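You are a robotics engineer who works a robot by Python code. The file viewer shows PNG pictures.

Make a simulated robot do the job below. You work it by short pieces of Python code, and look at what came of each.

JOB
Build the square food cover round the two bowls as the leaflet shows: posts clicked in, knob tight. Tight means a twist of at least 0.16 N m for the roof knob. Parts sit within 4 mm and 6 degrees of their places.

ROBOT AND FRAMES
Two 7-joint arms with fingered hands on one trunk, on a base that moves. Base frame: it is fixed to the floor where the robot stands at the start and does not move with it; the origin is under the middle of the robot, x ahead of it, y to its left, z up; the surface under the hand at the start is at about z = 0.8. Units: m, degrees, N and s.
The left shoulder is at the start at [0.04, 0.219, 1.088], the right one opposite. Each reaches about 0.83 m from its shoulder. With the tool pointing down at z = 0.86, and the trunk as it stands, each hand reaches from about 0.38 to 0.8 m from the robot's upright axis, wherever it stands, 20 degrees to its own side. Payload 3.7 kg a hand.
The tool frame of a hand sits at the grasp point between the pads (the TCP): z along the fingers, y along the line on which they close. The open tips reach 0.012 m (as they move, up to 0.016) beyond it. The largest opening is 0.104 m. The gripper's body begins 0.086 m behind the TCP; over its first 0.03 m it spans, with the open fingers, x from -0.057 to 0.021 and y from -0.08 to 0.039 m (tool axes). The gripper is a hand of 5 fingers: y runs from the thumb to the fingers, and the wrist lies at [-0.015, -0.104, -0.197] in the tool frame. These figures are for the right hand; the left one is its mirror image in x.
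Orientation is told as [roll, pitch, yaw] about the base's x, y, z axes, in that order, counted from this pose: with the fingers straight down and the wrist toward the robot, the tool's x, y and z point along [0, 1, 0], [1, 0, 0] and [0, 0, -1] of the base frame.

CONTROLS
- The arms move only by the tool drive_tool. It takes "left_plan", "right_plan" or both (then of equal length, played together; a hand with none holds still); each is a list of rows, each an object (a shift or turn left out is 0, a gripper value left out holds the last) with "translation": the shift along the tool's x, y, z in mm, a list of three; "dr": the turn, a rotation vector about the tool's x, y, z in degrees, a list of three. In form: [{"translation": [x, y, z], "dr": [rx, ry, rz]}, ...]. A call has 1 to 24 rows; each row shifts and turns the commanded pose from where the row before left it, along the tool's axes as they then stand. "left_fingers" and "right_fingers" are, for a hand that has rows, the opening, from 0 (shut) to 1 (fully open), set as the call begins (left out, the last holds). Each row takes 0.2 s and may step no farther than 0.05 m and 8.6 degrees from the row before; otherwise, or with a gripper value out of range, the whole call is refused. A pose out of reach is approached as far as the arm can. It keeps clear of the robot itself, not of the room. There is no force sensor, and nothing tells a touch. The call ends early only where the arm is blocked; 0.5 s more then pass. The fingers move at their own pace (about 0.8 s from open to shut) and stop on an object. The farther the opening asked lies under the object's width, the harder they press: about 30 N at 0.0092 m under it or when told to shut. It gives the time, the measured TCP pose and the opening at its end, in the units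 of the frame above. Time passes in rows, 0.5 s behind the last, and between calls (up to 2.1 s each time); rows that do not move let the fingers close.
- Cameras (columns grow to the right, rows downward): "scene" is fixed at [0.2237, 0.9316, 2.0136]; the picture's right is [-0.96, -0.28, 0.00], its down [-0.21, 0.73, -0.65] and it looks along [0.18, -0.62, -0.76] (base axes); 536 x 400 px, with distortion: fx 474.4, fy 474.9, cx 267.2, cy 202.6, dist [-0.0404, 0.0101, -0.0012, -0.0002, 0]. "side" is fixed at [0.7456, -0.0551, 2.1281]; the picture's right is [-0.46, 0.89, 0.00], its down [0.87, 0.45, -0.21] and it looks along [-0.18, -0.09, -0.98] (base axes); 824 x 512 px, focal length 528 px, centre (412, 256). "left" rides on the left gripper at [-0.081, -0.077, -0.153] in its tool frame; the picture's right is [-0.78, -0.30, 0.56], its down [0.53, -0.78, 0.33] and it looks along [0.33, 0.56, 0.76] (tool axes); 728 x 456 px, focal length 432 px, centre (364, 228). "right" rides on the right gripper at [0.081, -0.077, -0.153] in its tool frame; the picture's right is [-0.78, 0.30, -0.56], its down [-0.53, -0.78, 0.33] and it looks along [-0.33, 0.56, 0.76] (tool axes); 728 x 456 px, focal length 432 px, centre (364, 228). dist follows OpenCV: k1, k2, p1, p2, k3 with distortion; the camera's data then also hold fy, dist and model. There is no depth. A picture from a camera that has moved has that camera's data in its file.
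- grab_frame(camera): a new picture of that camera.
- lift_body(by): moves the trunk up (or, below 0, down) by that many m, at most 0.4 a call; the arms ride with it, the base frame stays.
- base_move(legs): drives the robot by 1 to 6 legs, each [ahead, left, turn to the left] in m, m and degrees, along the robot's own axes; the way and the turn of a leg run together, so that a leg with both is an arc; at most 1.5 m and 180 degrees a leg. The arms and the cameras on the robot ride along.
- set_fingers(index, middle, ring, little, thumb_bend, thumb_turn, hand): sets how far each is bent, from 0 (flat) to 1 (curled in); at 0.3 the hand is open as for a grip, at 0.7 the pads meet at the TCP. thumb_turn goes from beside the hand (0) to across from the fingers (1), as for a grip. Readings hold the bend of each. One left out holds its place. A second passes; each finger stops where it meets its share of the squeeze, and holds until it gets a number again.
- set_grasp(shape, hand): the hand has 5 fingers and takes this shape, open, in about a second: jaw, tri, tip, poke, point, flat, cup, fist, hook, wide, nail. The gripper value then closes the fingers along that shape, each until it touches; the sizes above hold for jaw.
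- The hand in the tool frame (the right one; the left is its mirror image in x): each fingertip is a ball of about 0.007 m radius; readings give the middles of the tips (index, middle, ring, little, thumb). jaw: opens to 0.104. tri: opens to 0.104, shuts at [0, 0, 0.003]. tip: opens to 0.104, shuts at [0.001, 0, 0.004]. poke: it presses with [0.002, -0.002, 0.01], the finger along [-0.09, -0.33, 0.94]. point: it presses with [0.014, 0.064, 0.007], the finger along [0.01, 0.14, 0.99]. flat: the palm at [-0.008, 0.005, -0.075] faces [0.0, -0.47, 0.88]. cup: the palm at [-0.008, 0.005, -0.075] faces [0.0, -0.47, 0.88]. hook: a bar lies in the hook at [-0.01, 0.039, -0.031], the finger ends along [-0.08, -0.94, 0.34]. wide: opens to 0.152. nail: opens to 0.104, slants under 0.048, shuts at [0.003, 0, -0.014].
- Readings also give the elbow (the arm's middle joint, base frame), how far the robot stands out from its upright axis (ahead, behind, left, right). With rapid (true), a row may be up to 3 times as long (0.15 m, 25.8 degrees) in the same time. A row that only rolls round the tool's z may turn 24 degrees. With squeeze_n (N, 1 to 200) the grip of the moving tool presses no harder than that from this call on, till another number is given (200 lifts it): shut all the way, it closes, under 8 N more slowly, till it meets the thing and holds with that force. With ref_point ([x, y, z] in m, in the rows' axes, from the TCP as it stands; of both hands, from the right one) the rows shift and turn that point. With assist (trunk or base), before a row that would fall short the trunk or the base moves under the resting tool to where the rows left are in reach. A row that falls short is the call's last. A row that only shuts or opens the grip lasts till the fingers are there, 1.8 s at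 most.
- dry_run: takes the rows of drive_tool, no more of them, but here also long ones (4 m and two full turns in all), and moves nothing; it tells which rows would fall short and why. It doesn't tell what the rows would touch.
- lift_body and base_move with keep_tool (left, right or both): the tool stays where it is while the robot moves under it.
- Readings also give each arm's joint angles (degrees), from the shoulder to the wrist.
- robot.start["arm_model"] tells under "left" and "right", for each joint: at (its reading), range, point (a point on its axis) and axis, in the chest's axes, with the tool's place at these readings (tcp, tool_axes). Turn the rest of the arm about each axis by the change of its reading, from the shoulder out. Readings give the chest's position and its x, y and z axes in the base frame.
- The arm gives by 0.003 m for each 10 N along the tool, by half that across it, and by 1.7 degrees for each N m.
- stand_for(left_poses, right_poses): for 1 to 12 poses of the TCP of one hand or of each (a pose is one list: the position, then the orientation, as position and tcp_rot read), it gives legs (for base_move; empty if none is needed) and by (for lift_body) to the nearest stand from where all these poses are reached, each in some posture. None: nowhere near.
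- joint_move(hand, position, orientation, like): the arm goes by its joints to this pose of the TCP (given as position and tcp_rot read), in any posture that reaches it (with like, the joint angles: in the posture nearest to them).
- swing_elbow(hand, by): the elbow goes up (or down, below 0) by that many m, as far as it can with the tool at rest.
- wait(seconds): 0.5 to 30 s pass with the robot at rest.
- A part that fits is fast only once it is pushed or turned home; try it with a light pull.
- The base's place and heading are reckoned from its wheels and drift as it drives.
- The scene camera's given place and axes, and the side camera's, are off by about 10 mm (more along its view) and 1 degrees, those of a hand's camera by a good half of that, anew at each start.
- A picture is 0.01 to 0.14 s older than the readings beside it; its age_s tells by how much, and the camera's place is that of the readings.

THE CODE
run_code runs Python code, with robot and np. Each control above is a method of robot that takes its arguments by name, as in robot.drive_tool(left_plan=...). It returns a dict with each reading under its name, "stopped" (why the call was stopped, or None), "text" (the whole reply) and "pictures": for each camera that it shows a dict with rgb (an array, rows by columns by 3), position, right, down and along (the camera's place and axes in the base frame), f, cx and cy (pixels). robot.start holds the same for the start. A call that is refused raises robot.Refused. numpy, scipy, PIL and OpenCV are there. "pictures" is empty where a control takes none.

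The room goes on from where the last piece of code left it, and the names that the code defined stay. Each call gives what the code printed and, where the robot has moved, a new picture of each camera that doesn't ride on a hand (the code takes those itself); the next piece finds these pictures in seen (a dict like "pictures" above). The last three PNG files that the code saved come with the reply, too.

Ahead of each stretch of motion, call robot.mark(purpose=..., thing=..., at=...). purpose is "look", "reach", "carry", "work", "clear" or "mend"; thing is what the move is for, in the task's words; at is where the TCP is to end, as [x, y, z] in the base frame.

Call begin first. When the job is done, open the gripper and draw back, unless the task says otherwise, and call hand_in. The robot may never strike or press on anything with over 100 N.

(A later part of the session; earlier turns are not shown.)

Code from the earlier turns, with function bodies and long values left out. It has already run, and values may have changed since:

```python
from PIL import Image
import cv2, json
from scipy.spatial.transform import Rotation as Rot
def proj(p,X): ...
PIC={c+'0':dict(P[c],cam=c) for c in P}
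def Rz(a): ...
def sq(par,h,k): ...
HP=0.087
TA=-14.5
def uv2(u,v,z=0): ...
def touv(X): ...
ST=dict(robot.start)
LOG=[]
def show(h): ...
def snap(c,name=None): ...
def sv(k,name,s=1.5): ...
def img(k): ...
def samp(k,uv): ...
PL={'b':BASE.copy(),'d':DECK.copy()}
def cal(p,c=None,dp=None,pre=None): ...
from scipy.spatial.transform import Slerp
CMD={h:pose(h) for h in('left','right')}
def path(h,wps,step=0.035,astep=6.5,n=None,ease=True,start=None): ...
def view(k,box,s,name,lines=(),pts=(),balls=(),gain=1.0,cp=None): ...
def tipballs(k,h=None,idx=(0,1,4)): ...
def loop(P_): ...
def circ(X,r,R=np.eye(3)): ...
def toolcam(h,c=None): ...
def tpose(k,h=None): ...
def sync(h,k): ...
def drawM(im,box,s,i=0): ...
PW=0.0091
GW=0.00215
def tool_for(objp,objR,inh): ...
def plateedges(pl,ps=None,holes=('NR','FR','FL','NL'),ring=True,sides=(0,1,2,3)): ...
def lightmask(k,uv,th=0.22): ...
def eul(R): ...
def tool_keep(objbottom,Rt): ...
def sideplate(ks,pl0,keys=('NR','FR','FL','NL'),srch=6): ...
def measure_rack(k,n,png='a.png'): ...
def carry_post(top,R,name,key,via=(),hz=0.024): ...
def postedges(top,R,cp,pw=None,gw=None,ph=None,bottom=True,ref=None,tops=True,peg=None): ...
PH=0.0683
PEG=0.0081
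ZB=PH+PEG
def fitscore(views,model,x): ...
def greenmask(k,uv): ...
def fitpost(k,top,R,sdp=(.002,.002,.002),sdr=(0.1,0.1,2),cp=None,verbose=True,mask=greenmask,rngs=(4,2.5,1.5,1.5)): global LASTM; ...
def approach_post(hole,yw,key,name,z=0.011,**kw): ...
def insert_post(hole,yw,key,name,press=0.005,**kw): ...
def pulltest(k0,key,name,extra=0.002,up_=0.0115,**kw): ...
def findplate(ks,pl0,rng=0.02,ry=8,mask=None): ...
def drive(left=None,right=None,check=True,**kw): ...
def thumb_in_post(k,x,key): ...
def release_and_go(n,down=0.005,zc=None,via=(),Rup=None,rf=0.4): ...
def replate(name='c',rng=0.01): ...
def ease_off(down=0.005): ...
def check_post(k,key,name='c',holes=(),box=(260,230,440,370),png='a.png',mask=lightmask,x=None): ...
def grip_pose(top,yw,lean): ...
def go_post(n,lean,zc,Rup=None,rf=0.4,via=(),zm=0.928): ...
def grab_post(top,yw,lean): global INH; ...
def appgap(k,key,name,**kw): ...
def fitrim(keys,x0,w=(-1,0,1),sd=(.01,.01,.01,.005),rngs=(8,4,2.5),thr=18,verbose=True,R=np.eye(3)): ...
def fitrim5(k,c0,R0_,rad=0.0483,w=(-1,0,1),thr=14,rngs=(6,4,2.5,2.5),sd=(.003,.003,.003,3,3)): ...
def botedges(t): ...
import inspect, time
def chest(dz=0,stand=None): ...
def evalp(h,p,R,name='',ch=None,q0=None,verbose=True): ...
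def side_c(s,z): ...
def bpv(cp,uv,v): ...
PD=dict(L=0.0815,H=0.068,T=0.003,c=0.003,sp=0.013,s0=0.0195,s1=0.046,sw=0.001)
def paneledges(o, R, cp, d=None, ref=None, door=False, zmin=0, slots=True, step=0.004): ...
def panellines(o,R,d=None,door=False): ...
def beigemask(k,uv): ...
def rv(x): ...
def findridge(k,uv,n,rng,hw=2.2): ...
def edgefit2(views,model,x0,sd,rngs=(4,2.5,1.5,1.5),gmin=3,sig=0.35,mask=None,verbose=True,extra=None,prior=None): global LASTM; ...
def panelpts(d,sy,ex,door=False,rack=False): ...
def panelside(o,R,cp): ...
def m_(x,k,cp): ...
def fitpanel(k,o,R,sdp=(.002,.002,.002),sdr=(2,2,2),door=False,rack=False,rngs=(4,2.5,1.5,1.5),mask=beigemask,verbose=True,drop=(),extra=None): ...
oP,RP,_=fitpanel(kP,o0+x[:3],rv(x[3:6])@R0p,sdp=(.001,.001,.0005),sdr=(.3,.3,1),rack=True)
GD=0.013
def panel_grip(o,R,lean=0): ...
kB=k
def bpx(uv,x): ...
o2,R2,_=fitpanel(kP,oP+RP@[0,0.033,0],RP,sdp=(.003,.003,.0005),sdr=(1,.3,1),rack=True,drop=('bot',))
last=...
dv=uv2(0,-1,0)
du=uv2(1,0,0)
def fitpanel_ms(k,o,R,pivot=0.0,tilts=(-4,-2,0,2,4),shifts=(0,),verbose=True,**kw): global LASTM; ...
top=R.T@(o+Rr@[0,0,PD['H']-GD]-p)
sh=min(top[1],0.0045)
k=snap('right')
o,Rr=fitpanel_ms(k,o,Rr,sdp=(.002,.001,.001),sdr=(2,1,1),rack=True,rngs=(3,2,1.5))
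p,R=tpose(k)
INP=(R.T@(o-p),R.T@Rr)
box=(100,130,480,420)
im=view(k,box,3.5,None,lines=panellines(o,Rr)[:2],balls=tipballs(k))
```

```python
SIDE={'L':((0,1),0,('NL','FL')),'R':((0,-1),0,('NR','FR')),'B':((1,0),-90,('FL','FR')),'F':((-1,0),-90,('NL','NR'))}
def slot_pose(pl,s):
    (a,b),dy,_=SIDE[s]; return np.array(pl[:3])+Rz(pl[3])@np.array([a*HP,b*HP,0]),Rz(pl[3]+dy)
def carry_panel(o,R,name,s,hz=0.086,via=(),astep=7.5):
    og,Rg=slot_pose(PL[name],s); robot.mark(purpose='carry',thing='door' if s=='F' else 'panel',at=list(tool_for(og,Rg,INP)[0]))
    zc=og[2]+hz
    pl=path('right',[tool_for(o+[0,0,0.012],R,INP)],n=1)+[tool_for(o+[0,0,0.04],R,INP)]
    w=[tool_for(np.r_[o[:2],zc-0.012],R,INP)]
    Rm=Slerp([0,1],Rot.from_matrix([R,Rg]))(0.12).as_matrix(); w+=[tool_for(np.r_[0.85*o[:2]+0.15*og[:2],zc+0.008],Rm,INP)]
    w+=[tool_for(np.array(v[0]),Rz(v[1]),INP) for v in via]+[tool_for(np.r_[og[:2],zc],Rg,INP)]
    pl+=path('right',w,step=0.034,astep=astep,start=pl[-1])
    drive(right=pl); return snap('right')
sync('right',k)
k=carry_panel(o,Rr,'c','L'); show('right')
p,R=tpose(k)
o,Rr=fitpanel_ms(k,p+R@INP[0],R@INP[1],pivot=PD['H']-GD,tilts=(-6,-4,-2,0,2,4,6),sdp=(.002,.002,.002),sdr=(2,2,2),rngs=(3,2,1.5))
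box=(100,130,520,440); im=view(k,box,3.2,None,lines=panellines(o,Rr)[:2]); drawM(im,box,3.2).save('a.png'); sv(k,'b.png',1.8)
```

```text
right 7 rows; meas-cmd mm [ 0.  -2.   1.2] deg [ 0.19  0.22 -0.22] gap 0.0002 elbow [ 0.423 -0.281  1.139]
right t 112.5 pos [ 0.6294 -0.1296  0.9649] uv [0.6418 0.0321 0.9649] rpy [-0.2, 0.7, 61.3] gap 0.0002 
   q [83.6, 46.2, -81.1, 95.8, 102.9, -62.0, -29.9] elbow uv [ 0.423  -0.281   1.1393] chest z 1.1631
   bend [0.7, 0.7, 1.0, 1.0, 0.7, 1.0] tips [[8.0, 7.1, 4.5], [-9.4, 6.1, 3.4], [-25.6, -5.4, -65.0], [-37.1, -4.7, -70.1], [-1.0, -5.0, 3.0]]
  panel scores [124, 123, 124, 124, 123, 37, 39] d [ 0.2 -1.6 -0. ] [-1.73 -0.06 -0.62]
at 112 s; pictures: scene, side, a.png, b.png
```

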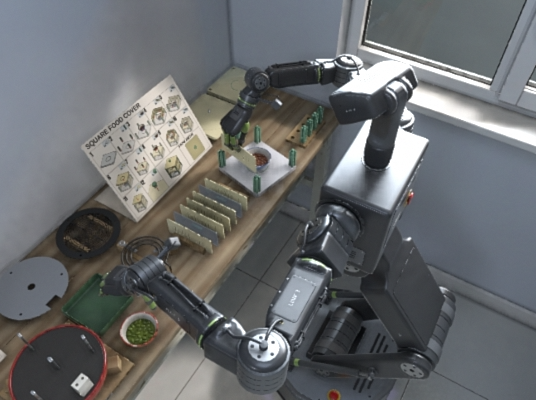

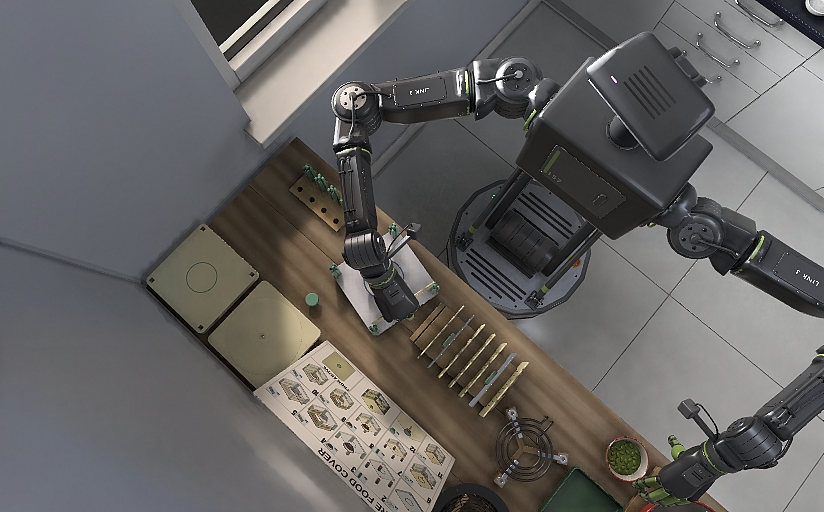

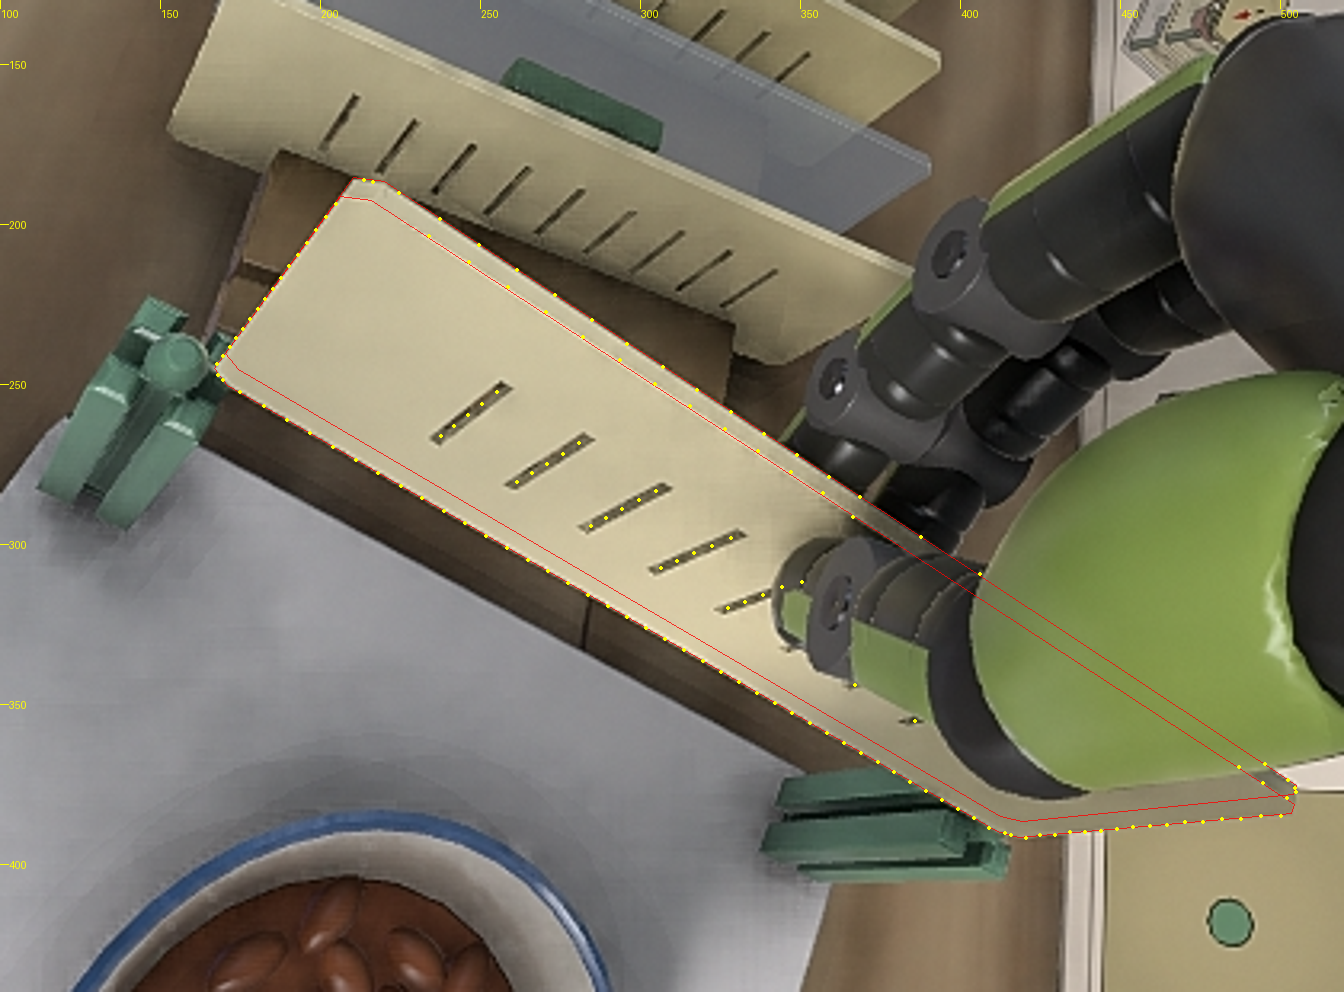

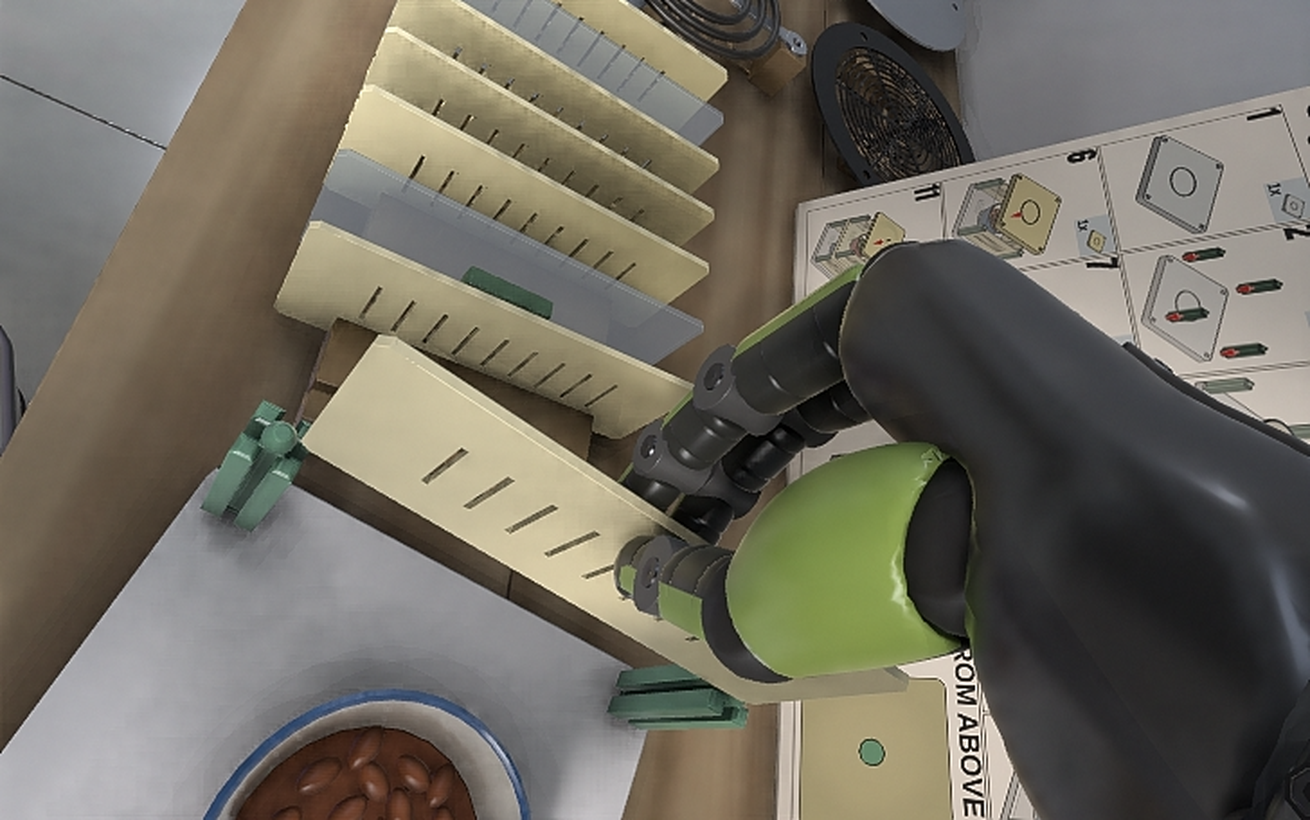

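```python
PYW={}  # yaw of each seated post relative to its plate
PYW[('c','NL')]=2.4
def inpoly(U,poly,margin=1.5):
    hull=cv2.convexHull(poly.astype(np.float32))
    return np.array([cv2.pointPolygonTest(hull,(float(u),float(v)),True)>-margin for u,v in U])
def fitframe(k,name,keys,occ=(),mask=lightmask,rngs=(4,2.5,1.5,1.5),sd0=(.002,.002,.0012,.4),sides=(0,1,2,3),verbose=True,pl0=None):
    cp=cal(PIC[k]); pl0=(PL[name] if pl0 is None else pl0).copy()
    def parts(x):
        pl=pl0+x[:4]; out=[]
        for i,key in enumerate(keys):
            R=Rz(pl[3])@rv([x[4+3*i],x[5+3*i],0])@Rz(x[6+3*i]+PYW.get((name,key),0)); b=sq(pl,HP,key); out.append((b+R@[0,0,ZB],R))
        return pl,out
    x0=np.zeros(4+3*len(keys)); ref=parts(x0)[1]
    def raw(x):
        pl,ps=parts(x); E=[plateedges(pl,holes=(),sides=sides)]+[postedges(t,R,cp,ref=r) for (t,R),r in zip(ps,ref)]
        return np.vstack([e[0] for e in E]),np.vstack([e[1] for e in E]),np.concatenate([np.full(len(e[0]),i) for i,e in enumerate(E)])
    X,D,idx=raw(x0); U=proj(cp,X); keep=np.ones(len(X),bool)
    for poly in occ: keep&=~inpoly(U,proj(cp,poly),2.5)
    idx=idx[keep]
    def m(x,k,cp):
        X,D,_=raw(x); return X[keep],D[keep],np.zeros(keep.sum(),bool)
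    mk=lambda k,uv:np.where(idx==0,mask(k,uv),greenmask(k,uv))
    x,cv,sc=edgefit2([(k,cp)],m,x0,list(sd0)+[.4,.4,2]*len(keys),mask=mk,rngs=rngs,verbose=verbose)
    if verbose: print('  frame d',(x[:3]*1000).round(1),x[3].round(2),'posts',x[4:].round(1),'sd',(cv[:3]*1000).round(2),cv[3].round(2),'score',round(sc))
    return parts(x)
def slot_from_posts(pl,ps,s):
    og,Rg=slot_pose(pl,s); G=[]
    for t,R in ps:
        c=t+R@[0,0,-ZB+0.068]; d=og-c; d[2]=0; d/=np.linalg.norm(d); ax=max([R[:,0],-R[:,0],R[:,1],-R[:,1]],key=lambda a:a@d); G.append(c+0.007*ax)
    m=(G[0]+G[1])/2; d=G[1]-G[0]; d*=np.sign(d@Rg[:,0]); yw=np.degrees(np.arctan2(d[1],d[0]))
    return np.r_[m[:2],pl[2]],Rz(yw),np.linalg.norm(d)
def measure_panel(k,name,s,door=False,mask=lightmask,tilts=(-3,0,3),png='a.png',pmask=beigemask,**kw):
    global INP
    p,Rt=tpose(k)
    o,R=fitpanel_ms(k,p+Rt@INP[0],Rt@INP[1],pivot=PD['H']-GD,tilts=tilts,sdp=(.002,.002,.002),sdr=(2,2,2),rngs=(3,2,1.5),door=door,mask=pmask); INP=(Rt.T@(o-p),Rt.T@R)
    box=(100,150,520,440); im=view(k,box,3.2,None,lines=panellines(o,R)[:2]); drawM(im,box,3.2)
    pl,ps=fitframe(k,name,SIDE[s][2],occ=[] if door else [np.vstack(panellines(o,R)[:2])],mask=mask,**kw); drawM(im,box,3.2)
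    if png: im.save(png)
    og,Rg,gl=slot_from_posts(pl,ps,s); report_panel(o,R,og,Rg); print('  groove span',round(gl*1000,1))
    CMD['right']=(p,Rt); global LASTPL; LASTPL=pl
    return og,Rg
def report_panel(o,R,og,Rg):
    print('  corners in slot frame',[(Rg.T@(o+R@[s_*PD['L'],0,0]-og)*1000-[s_*PD['L']*1000,0,0]).round(1).tolist() for s_ in(-1,1)],'rot',eul(Rg.T@R))
og,Rg=measure_panel(k,'c','L')
```

```text
panel scores [124, 124, 123] d [ 0.2 -1.6 -0. ] [-1.73 -0.06 -0.62]
  fit: n 403 used 301 inl 275 medres px 0.21
  frame d [ 1.5  0.8 -0.7] 0.04 posts [-0.7 -0.2 -0.5 -0.5  0.3 -0. ] sd [0.05 0.06 0.17] 0.03 score 234
  corners in slot frame [[-0.8, -4.0, 87.0], [-0.9, -6.2, 86.8]] rot [-1.64  0.08 -0.75]
  groove span 160.3
at 112 s; pictures: a.png
```

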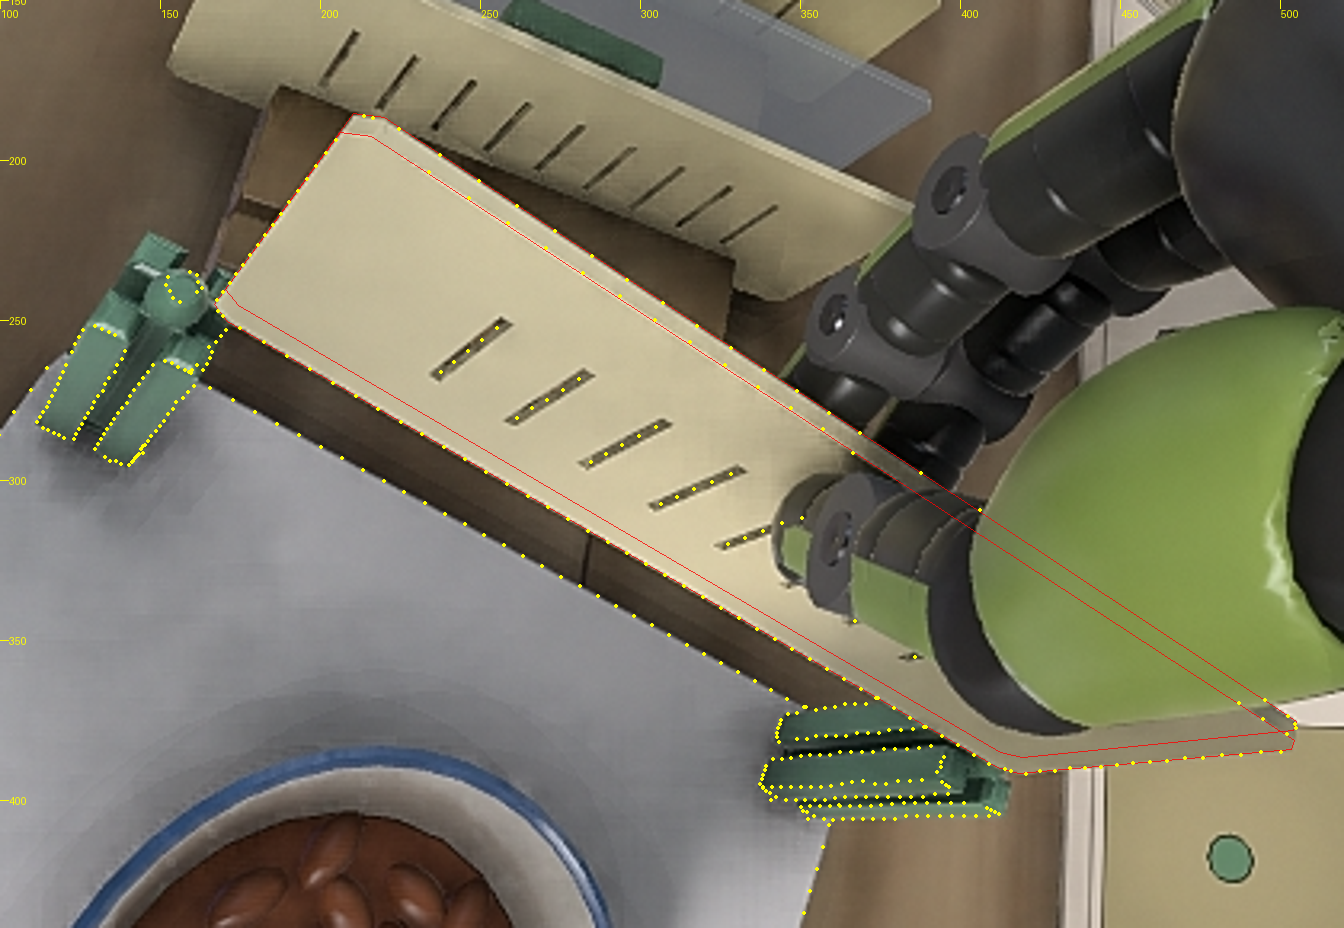

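```python
def approach_panel(og,Rg,name,s,z=0.073,**kw):
    p,R=CMD['right']; z0=(p+R@INP[0])[2]-og[2]
    drive(right=path('right',[tool_for(og+[0,0,z+0.5*(z0-z)],Rg,INP),tool_for(og+[0,0,z],Rg,INP)],n=4)); c0=CMD['right']
    k=snap('right'); print('  lag',((tpose(k)[0]-c0[0])*1000).round(1)); return measure_panel(k,name,s,**kw)
og,Rg=approach_panel(og,Rg,'c','L')
```

```text
right 4 rows; meas-cmd mm [-1.6  0.4 -0.9] deg [-0.   -0.28  0.19] gap 0.0002 elbow [ 0.422 -0.279  1.132]
  lag [-0.1 -0.9 -0.1]
  panel scores [128, 128, 128] d [0.3 0.  0. ] [ 0.07 -0.3   0.01]
  fit: n 411 used 262 inl 201 medres px 0.22
  frame d [ 1.7  0.8 -4.2] -0.03 posts [-0.8 -0.1  0.5 -0.7  1.1  9.2] sd [0.05 0.09 0.29] 0.03 score 183
  corners in slot frame [[0.1, -1.4, 75.5], [0.0, 0.2, 77.3]] rot [ 0.12 -0.62  0.54]
  groove span 161.2
at 114 s; pictures: scene, side, a.png
```

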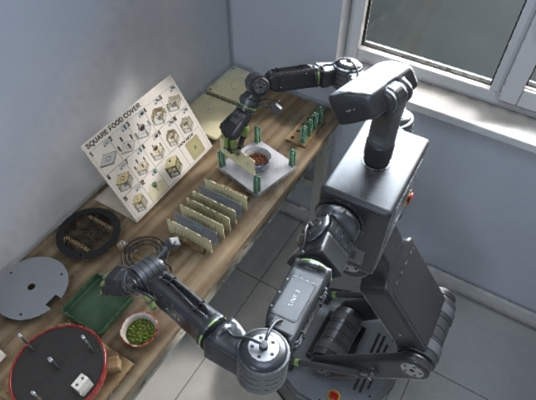

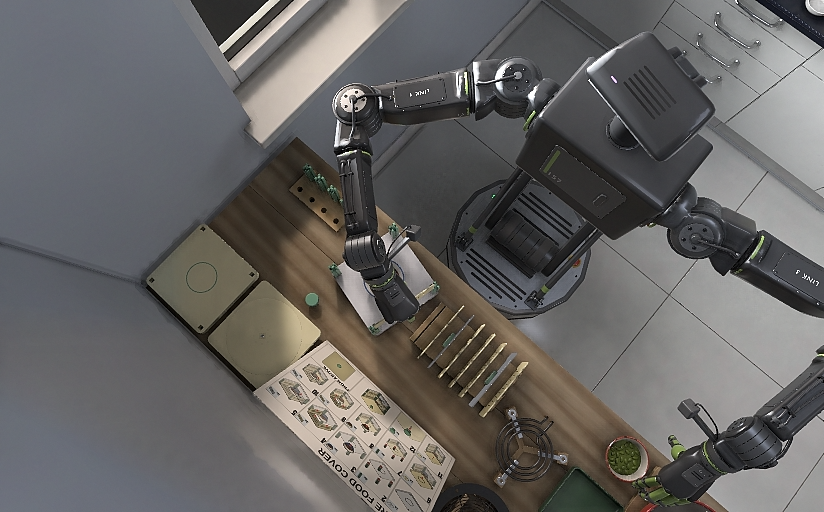

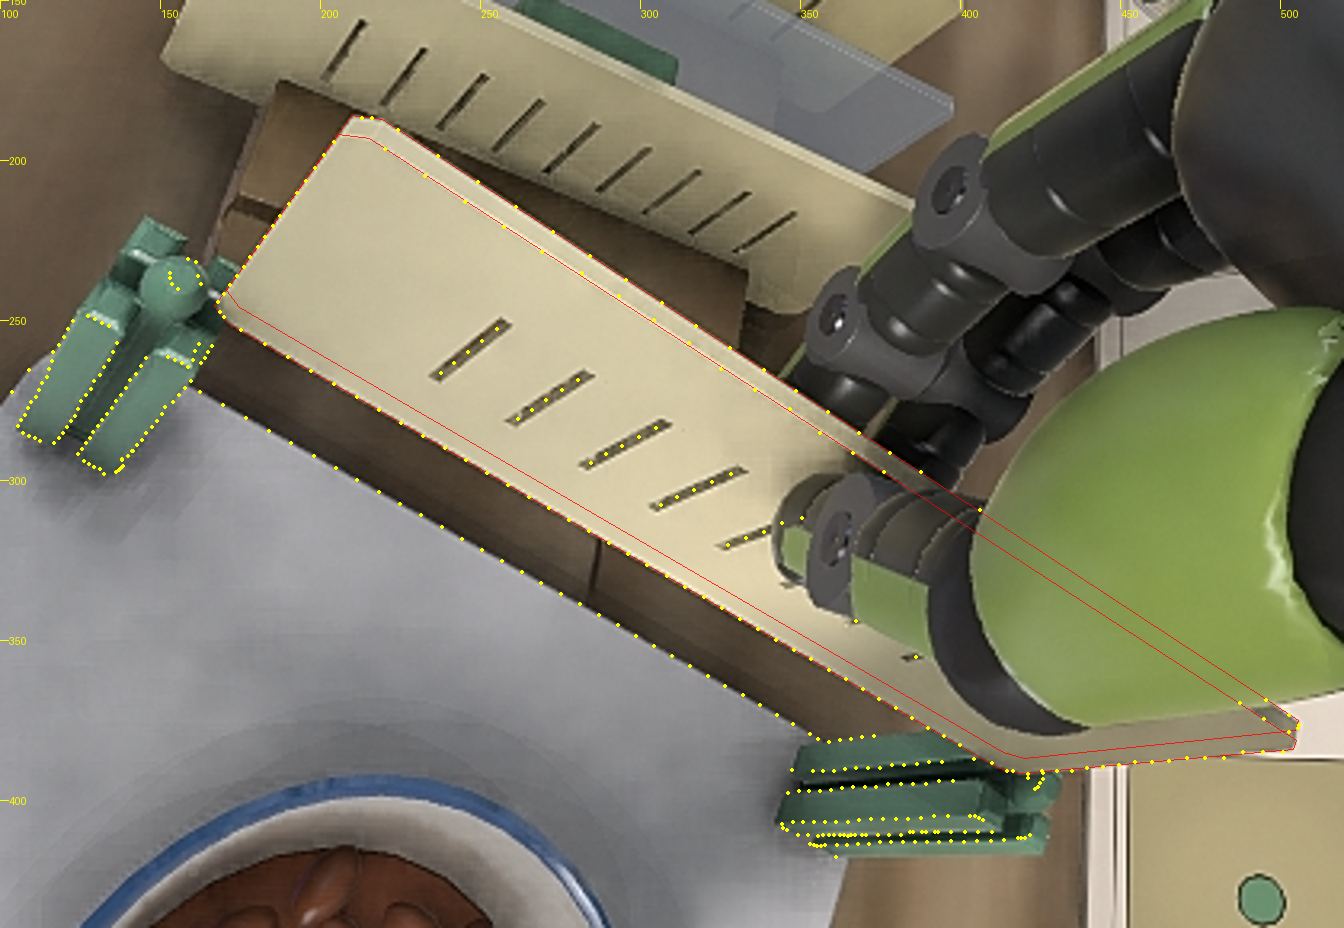

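```python
def edgescore(k,cp,X,D,w=None):
    uv=proj(cp,X); t=proj(cp,X+1e-4*D)-uv; t/=np.linalg.norm(t,axis=1)[:,None]; n=np.c_[t[:,1],-t[:,0]]
    g=np.linalg.norm(samp(k,uv+0.7*n)-samp(k,uv-0.7*n),axis=1)/1.732; H,W=img(k).shape[:2]
    ok=(uv[:,0]>2)&(uv[:,0]<W-2)&(uv[:,1]>2)&(uv[:,1]<H-2)
    return (np.minimum(g,25)*ok*(1 if w is None else w)).sum()
PT={}  # remembered tilt/yaw of seated posts
def fitframe(k,name,keys,occ=(),mask=lightmask,rngs=(2,1.5,1.5),sd0=(.002,.002,.0010,.4),sides=(0,1,2,3),verbose=True,pl0=None,srch=0.003,nbest=4):
    global LASTM
    cp=cal(PIC[k]); pl0=(PL[name] if pl0 is None else pl0).copy()
    def parts(x):
        pl=pl0+x[:4]; out=[]; T=rv([x[4],x[5],0])
        for i,key in enumerate(keys):
            R=T@Rz(pl[3])@rv([x[6+3*i],x[7+3*i],0])@Rz(x[8+3*i]+PYW.get((name,key),0)); b=pl[:3]+T@(sq(pl,HP,key)-pl[:3]); out.append((b+R@[0,0,ZB],R))
        return pl,out,T
    x0=np.zeros(6+3*len(keys)); ref=parts(x0)[1]
    def raw(x):
        pl,ps,T=parts(x); X,D=plateedges(pl,holes=(),sides=sides); E=[(pl[:3]+(X-pl[:3])@T.T,D@T.T)]+[postedges(t,R,cp,ref=r) for (t,R),r in zip(ps,ref)]
        return np.vstack([e[0] for e in E]),np.vstack([e[1] for e in E]),np.concatenate([np.full(len(e[0]),i) for i,e in enumerate(E)])
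    X,D,idx=raw(x0); U=proj(cp,X); keep=np.ones(len(X),bool)
    for poly in occ: keep&=~inpoly(U,proj(cp,poly),3)
    idx=idx[keep]; X=X[keep]; D=D[keep]
    def m(x,k,cp):
        X,D,_=raw(x); return X[keep],D[keep],np.zeros(keep.sum(),bool)
    mk=lambda k,uv:np.where(idx==0,mask(k,uv),greenmask(k,uv))
    g=np.arange(-srch,srch+1e-5,0.0005); S=np.array([[edgescore(k,cp,X+[a,b,0],D,mk(k,proj(cp,X+[a,b,0]))) for b in g] for a in g])
    from scipy.ndimage import maximum_filter
    I,J=np.nonzero(S==maximum_filter(S,3)); order=np.argsort(-S[I,J])[:nbest]; out=[]
    for o_ in order:
        xs=x0.copy(); xs[:2]=g[I[o_]],g[J[o_]]
        x,cv,sc=edgefit2([(k,cp)],m,xs,list(sd0)+[.15,.15]+[.4,.4,1.5]*len(keys),mask=mk,rngs=rngs,verbose=False); out.append((sc,x,cv,LASTM))
    sc,x,cv,LASTM=max(out,key=lambda o:o[0])
    if verbose: print('  frame d',(x[:3]*1000).round(1),x[3].round(2),'tilt',x[4:6].round(2),'posts',x[6:].round(1),'scores',[round(o[0]) for o in out])
    return parts(x)[:2]
k=list(PIC)[-1]; t0=time.time(); og,Rg=measure_panel(k,'c','L'); print(time.time()-t0)
```

```text
panel scores [127, 128, 128] d [ 0. -0.  0.] [ 0. -0. -0.]
  frame d [ 1.3 -0.6  0.6] -0.06 tilt [-0.22 -0.03] posts [-0.5 -0.  -0.8 -0.1  1.3 -0.2] scores [231, 144, 99, 87]
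  corners in slot frame [[-0.2, 0.3, 70.8], [-0.2, 0.9, 72.5]] rot [ 0.12 -0.63  0.24]
  groove span 161.3
5.789103031158447
at 114 s; pictures: a.png
```

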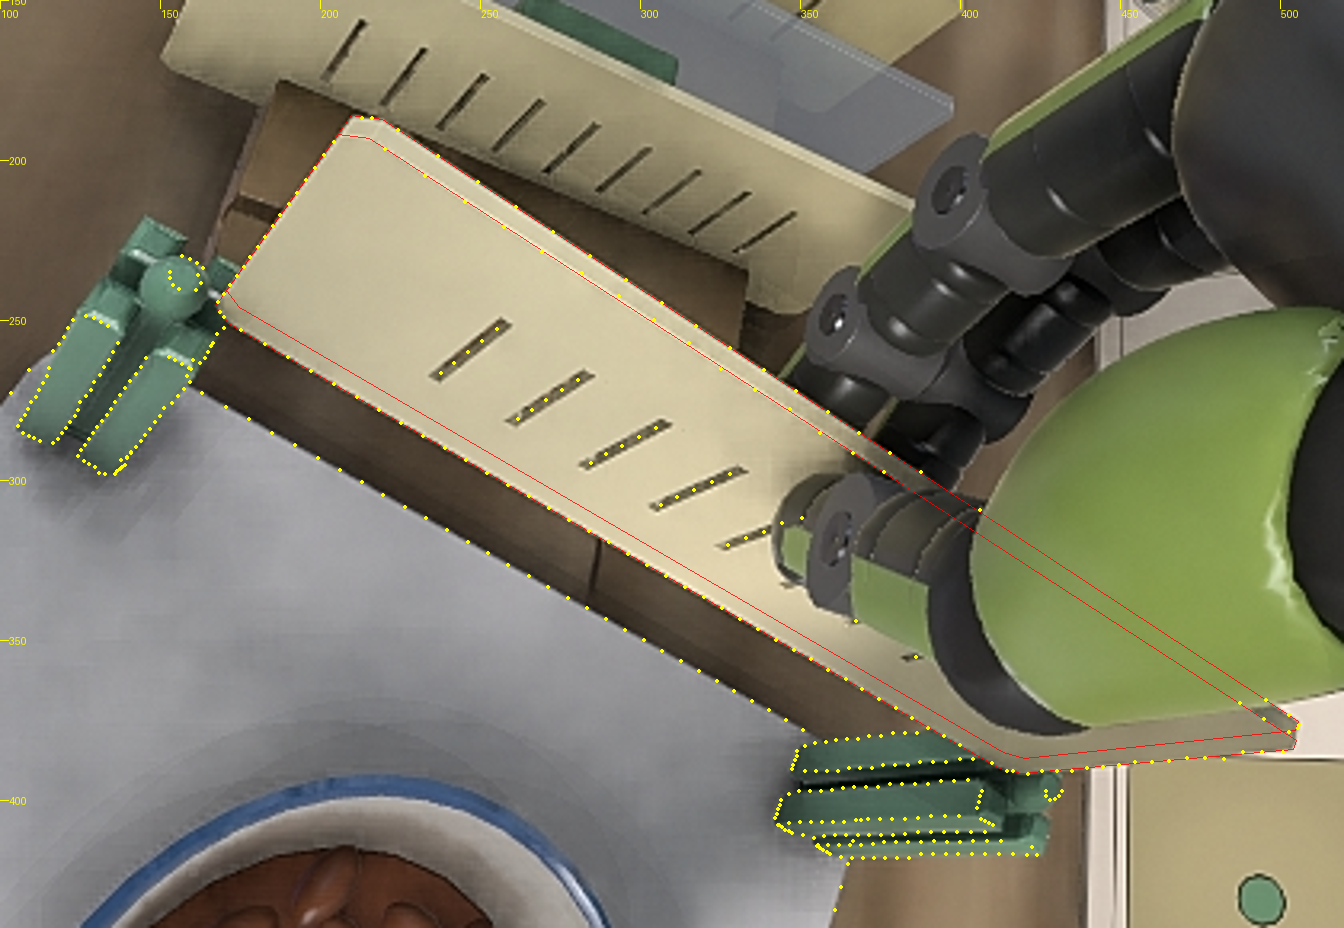

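```python
def lower_panel(og,Rg,zs,name,s,**kw):
    drive(right=[tool_for(og+[0,0,z],Rg,INP) for z in zs]); c0=CMD['right']
    k=snap('right'); print('  lag',((tpose(k)[0]-c0[0])*1000).round(1)); r=measure_panel(k,name,s,**kw); return r+(c0,)
og,Rg,c0=lower_panel(og,Rg,(0.0705,0.067,0.062,0.055),'c','L')
```

```text
right 4 rows; meas-cmd mm [ 0.5  1.9 -0. ] deg [0.16 0.08 0.28] gap 0.0002 elbow [ 0.422 -0.28   1.125]
  lag [ 1.   1.7 -0.4]
  panel scores [125, 125, 87] d [ 0.8 -0.5 -0.2] [-0.4  -0.27 -0.59]
  frame d [ 1.3  2.3 -0.8] -0.07 tilt [-0.19 -0.22] posts [-0.4 -0.6 -0.7  0.8  0.9  0.7] scores [209, 81, 90, 124]
  corners in slot frame [[2.8, 0.0, 55.5], [2.8, 0.2, 55.9]] rot [-0.22 -0.13  0.06]
  groove span 161.6
at 115 s; pictures: scene, side, a.png
```

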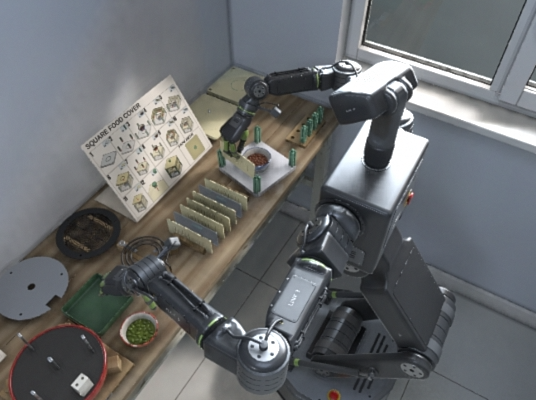

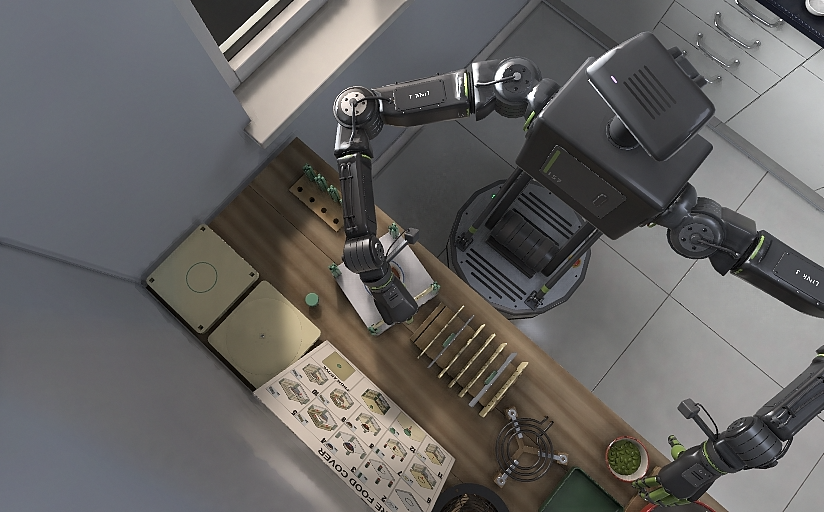

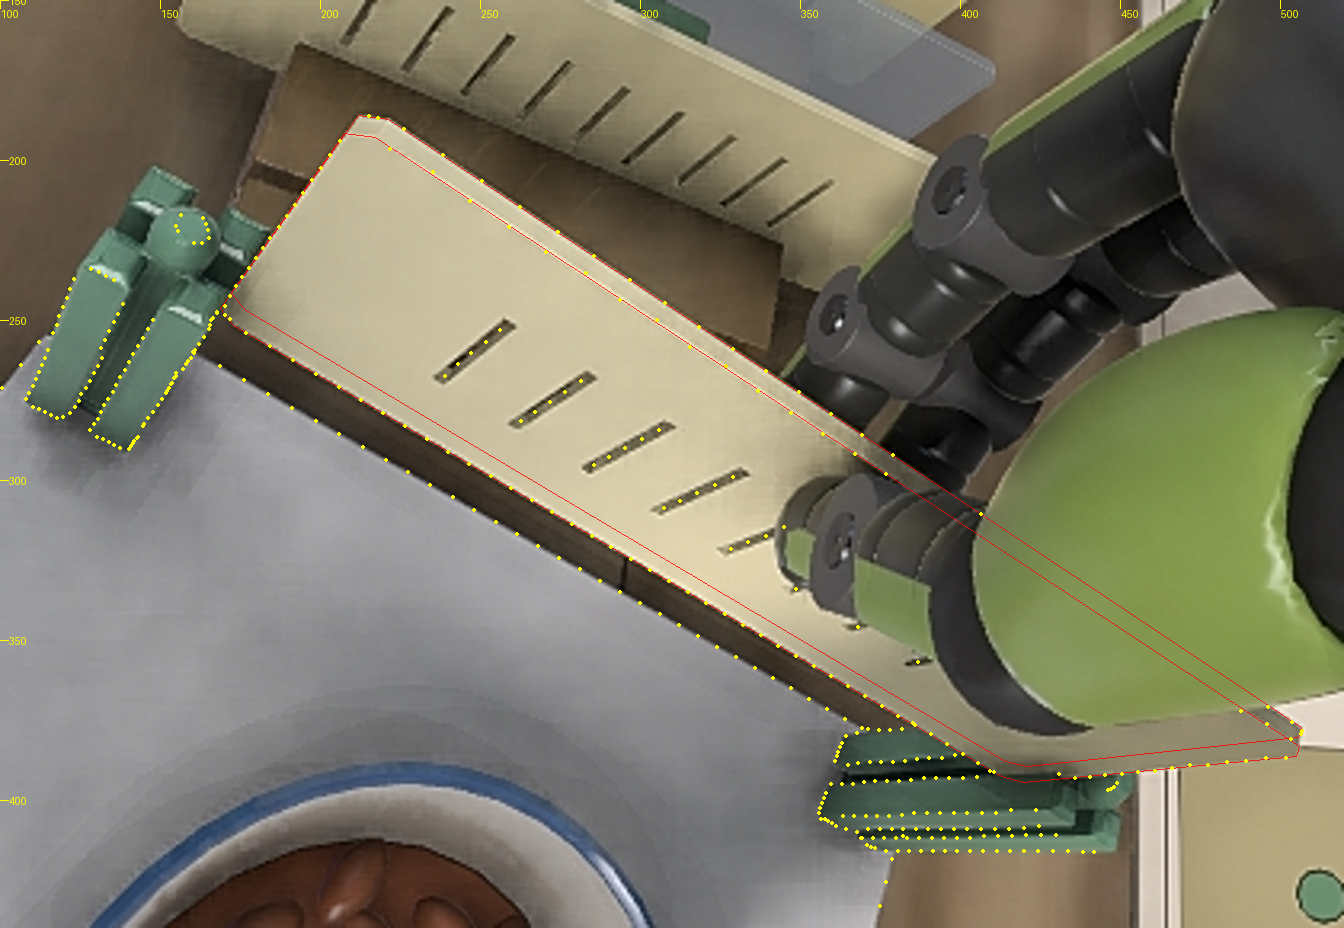

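```python
k2=list(PIC)[-1]; k1=k
a=view(k2,(130,190,200,270),10,None,gain=1.3); b=view(k1,(130,200,200,280),10,None,gain=1.3); o_=Image.new('RGB',(1410,800)); o_.paste(b,(0,0)); o_.paste(a,(710,0)); o_.save('a.png')
a=view(k2,(380,355,460,425),9,None,gain=1.8); b=view(k1,(370,355,450,425),9,None,gain=1.8); o_=Image.new('RGB',(1450,630)); o_.paste(b,(0,0)); o_.paste(a,(730,0)); o_.save('b.png')
view(kB,(95,275,215,395),9,'c.png',gain=1.3)
print(GW,PW,PH,PEG,ZB,HP); show('right')
```

```text
0.00215 0.0091 0.0683 0.0081 0.0764 0.08688589059169954
right t 114.8 pos [ 0.632  -0.126   0.9333] uv [0.6434 0.0363 0.9333] rpy [0.0, -1.0, 62.1] gap 0.0002 
   q [79.1, 45.8, -81.0, 94.1, 102.7, -58.8, -33.9] elbow uv [ 0.4217 -0.2803  1.1253] chest z 1.1631
   bend [0.7, 0.7, 1.0, 1.0, 0.7, 1.0] tips [[8.0, 7.1, 4.5], [-9.4, 6.7, 3.3], [-25.2, -4.2, -65.0], [-37.1, -4.7, -70.1], [-1.3, -5.0, 3.1]]
at 115 s; pictures: a.png, b.png, c.png
```

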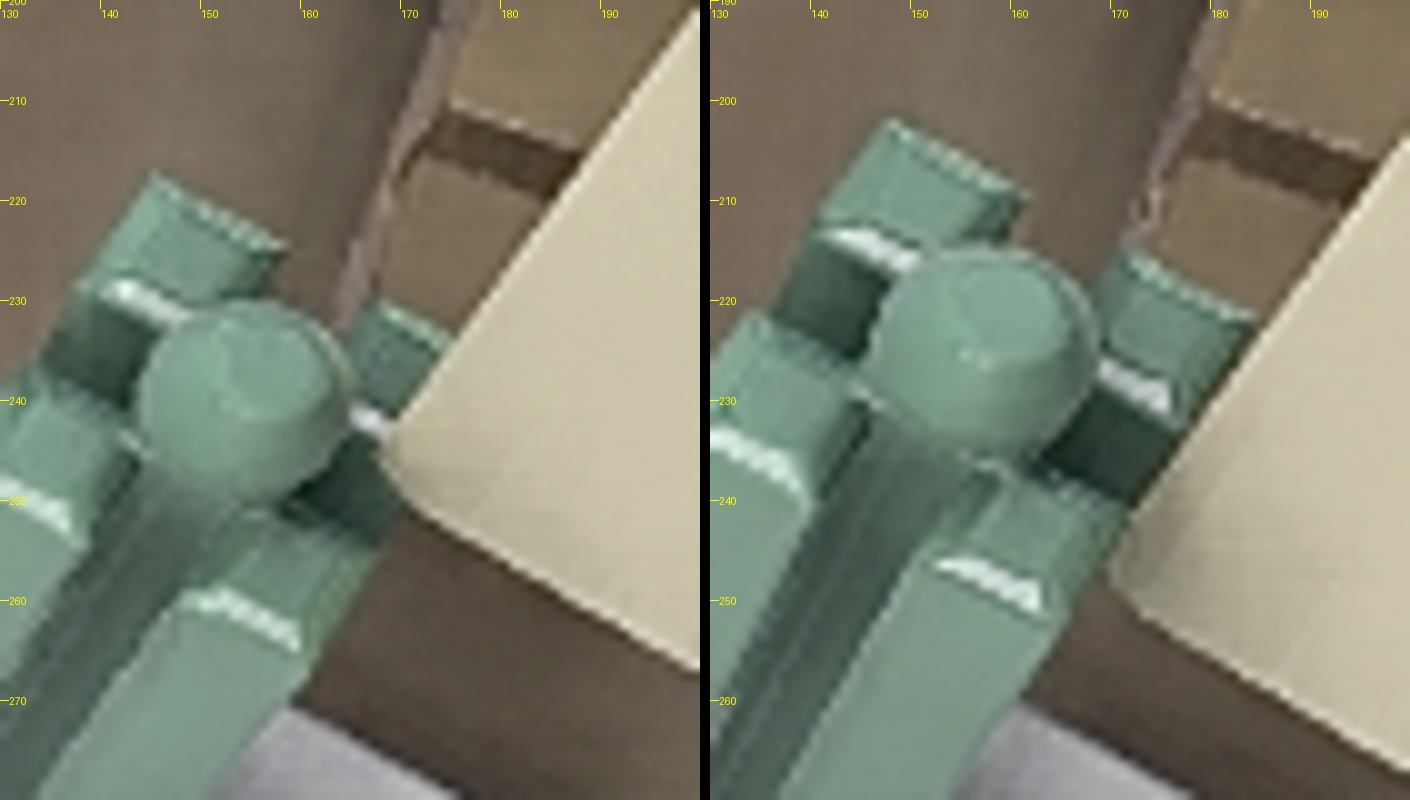

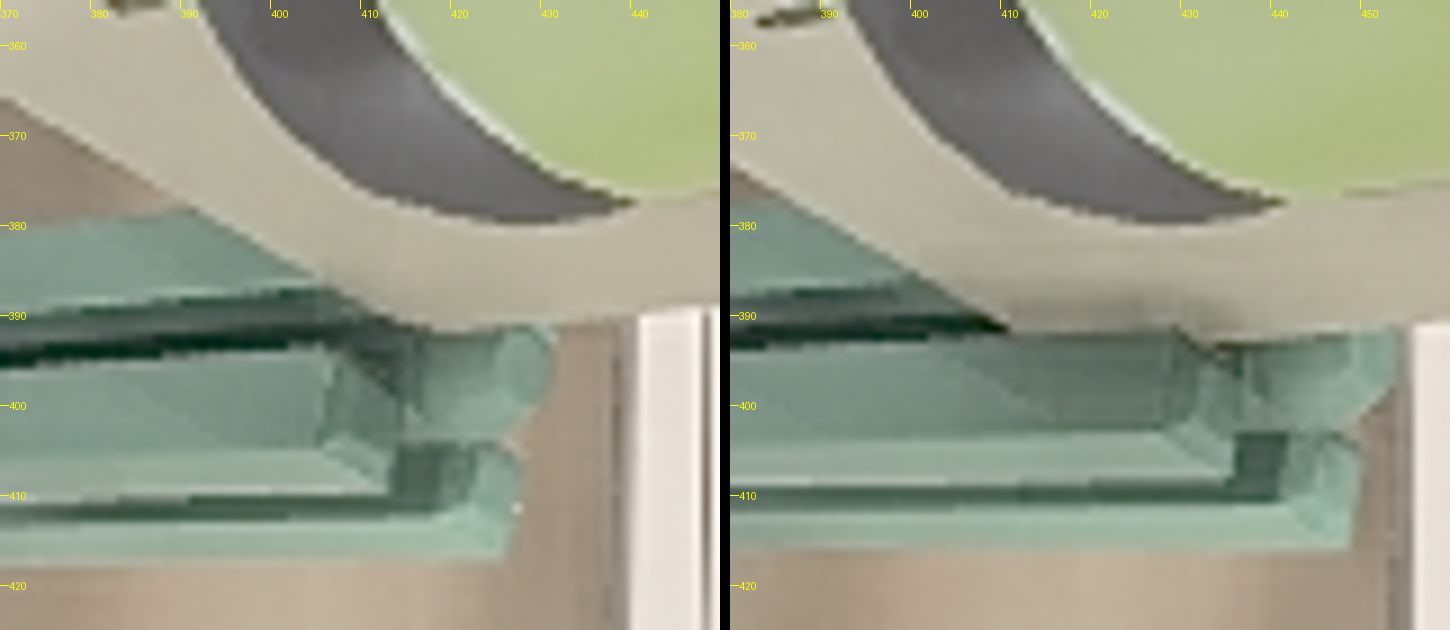

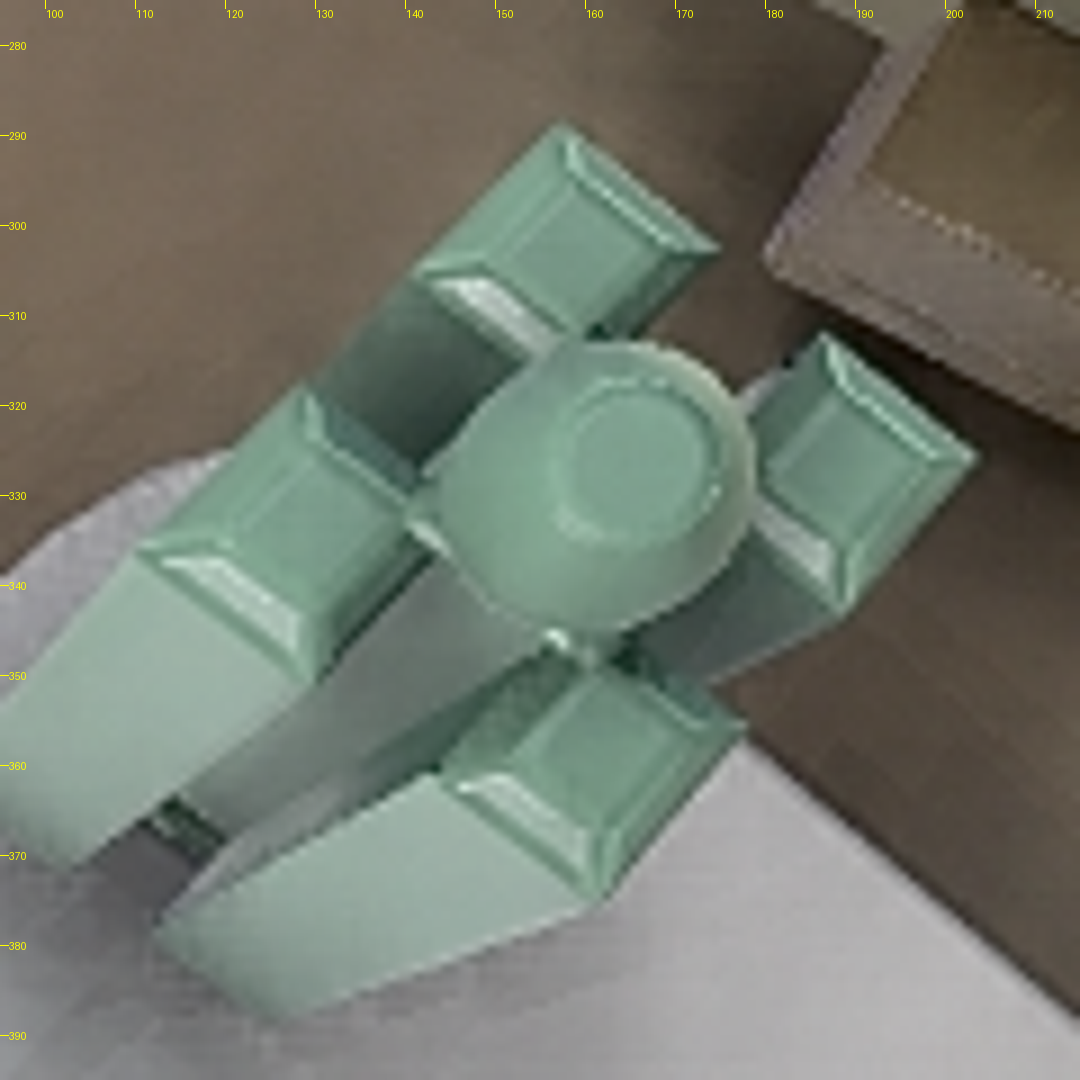

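```python
def riblines(t,R):
    out=[circ(t,0.0021,R)]
    for a in(-1,1):
        for b in(-1,1):
            c=np.array([a*(PW+GW)/2,b*(PW+GW)/2,-PEG]); h=(PW-GW)/2
            out.append(loop(t+(c+np.array([[-h,-h,0],[h,-h,0],[h,h,0],[-h,h,0]]))@R.T))
    return out
ims=[]
INPs=INP
for kk,box in((k1,(130,200,200,280)),(k2,(130,190,200,270))):
    p,Rt=tpose(kk); o,R=fitpanel_ms(kk,p+Rt@INP[0],Rt@INP[1],pivot=PD['H']-GD,tilts=(-2,0,2),sdp=(.002,.002,.002),sdr=(2,2,2),rngs=(3,2,1.5))
    pl,ps=fitframe(kk,'c',('NL','FL'),occ=[np.vstack(panellines(o,R)[:2])])
    t,Rp=ps[0]; print('near end in post frame',Rp.T@(o+R@[-PD['L'],0,0.003]-t)*1000); t2,Rp2=ps[1]; print('far end in post frame',Rp2.T@(o+R@[PD['L'],0,0.003]-t2)*1000)
    ims.append(view(kk,box,10,None,gain=1.3,lines=riblines(t,Rp)+[(l,(0,0,255,200)) for l in panellines(o,R)[:2]]))
o_=Image.new('RGB',(1410,800)); o_.paste(ims[0],(0,0)); o_.paste(ims[1],(710,0)); o_.save('a.png')
```

```text
panel scores [127, 127, 127] d [-0.8  0.5  0.2] [0.4  0.28 0.6 ]
  frame d [ 1.3 -0.6  0.6] -0.06 tilt [-0.22 -0.03] posts [-0.5 -0.  -0.8 -0.1  1.3 -0.2] scores [231, 144, 99, 87]
near end in post frame [ 6.0355  0.1863 -2.1631]
far end in post frame [-6.6839  0.9089 -0.9251]
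  panel scores [125, 126, 125] d [ 0. -0.  0.] [-0. -0. -0.]
  frame d [ 1.3  2.3 -0.8] -0.07 tilt [-0.19 -0.22] posts [-0.4 -0.6 -0.7  0.8  0.9  0.7] scores [209, 81, 90, 124]
near end in post frame [  8.9992   0.0107 -17.4933]
far end in post frame [ -3.533   -0.0149 -17.8743]
at 115 s; pictures: a.png
```

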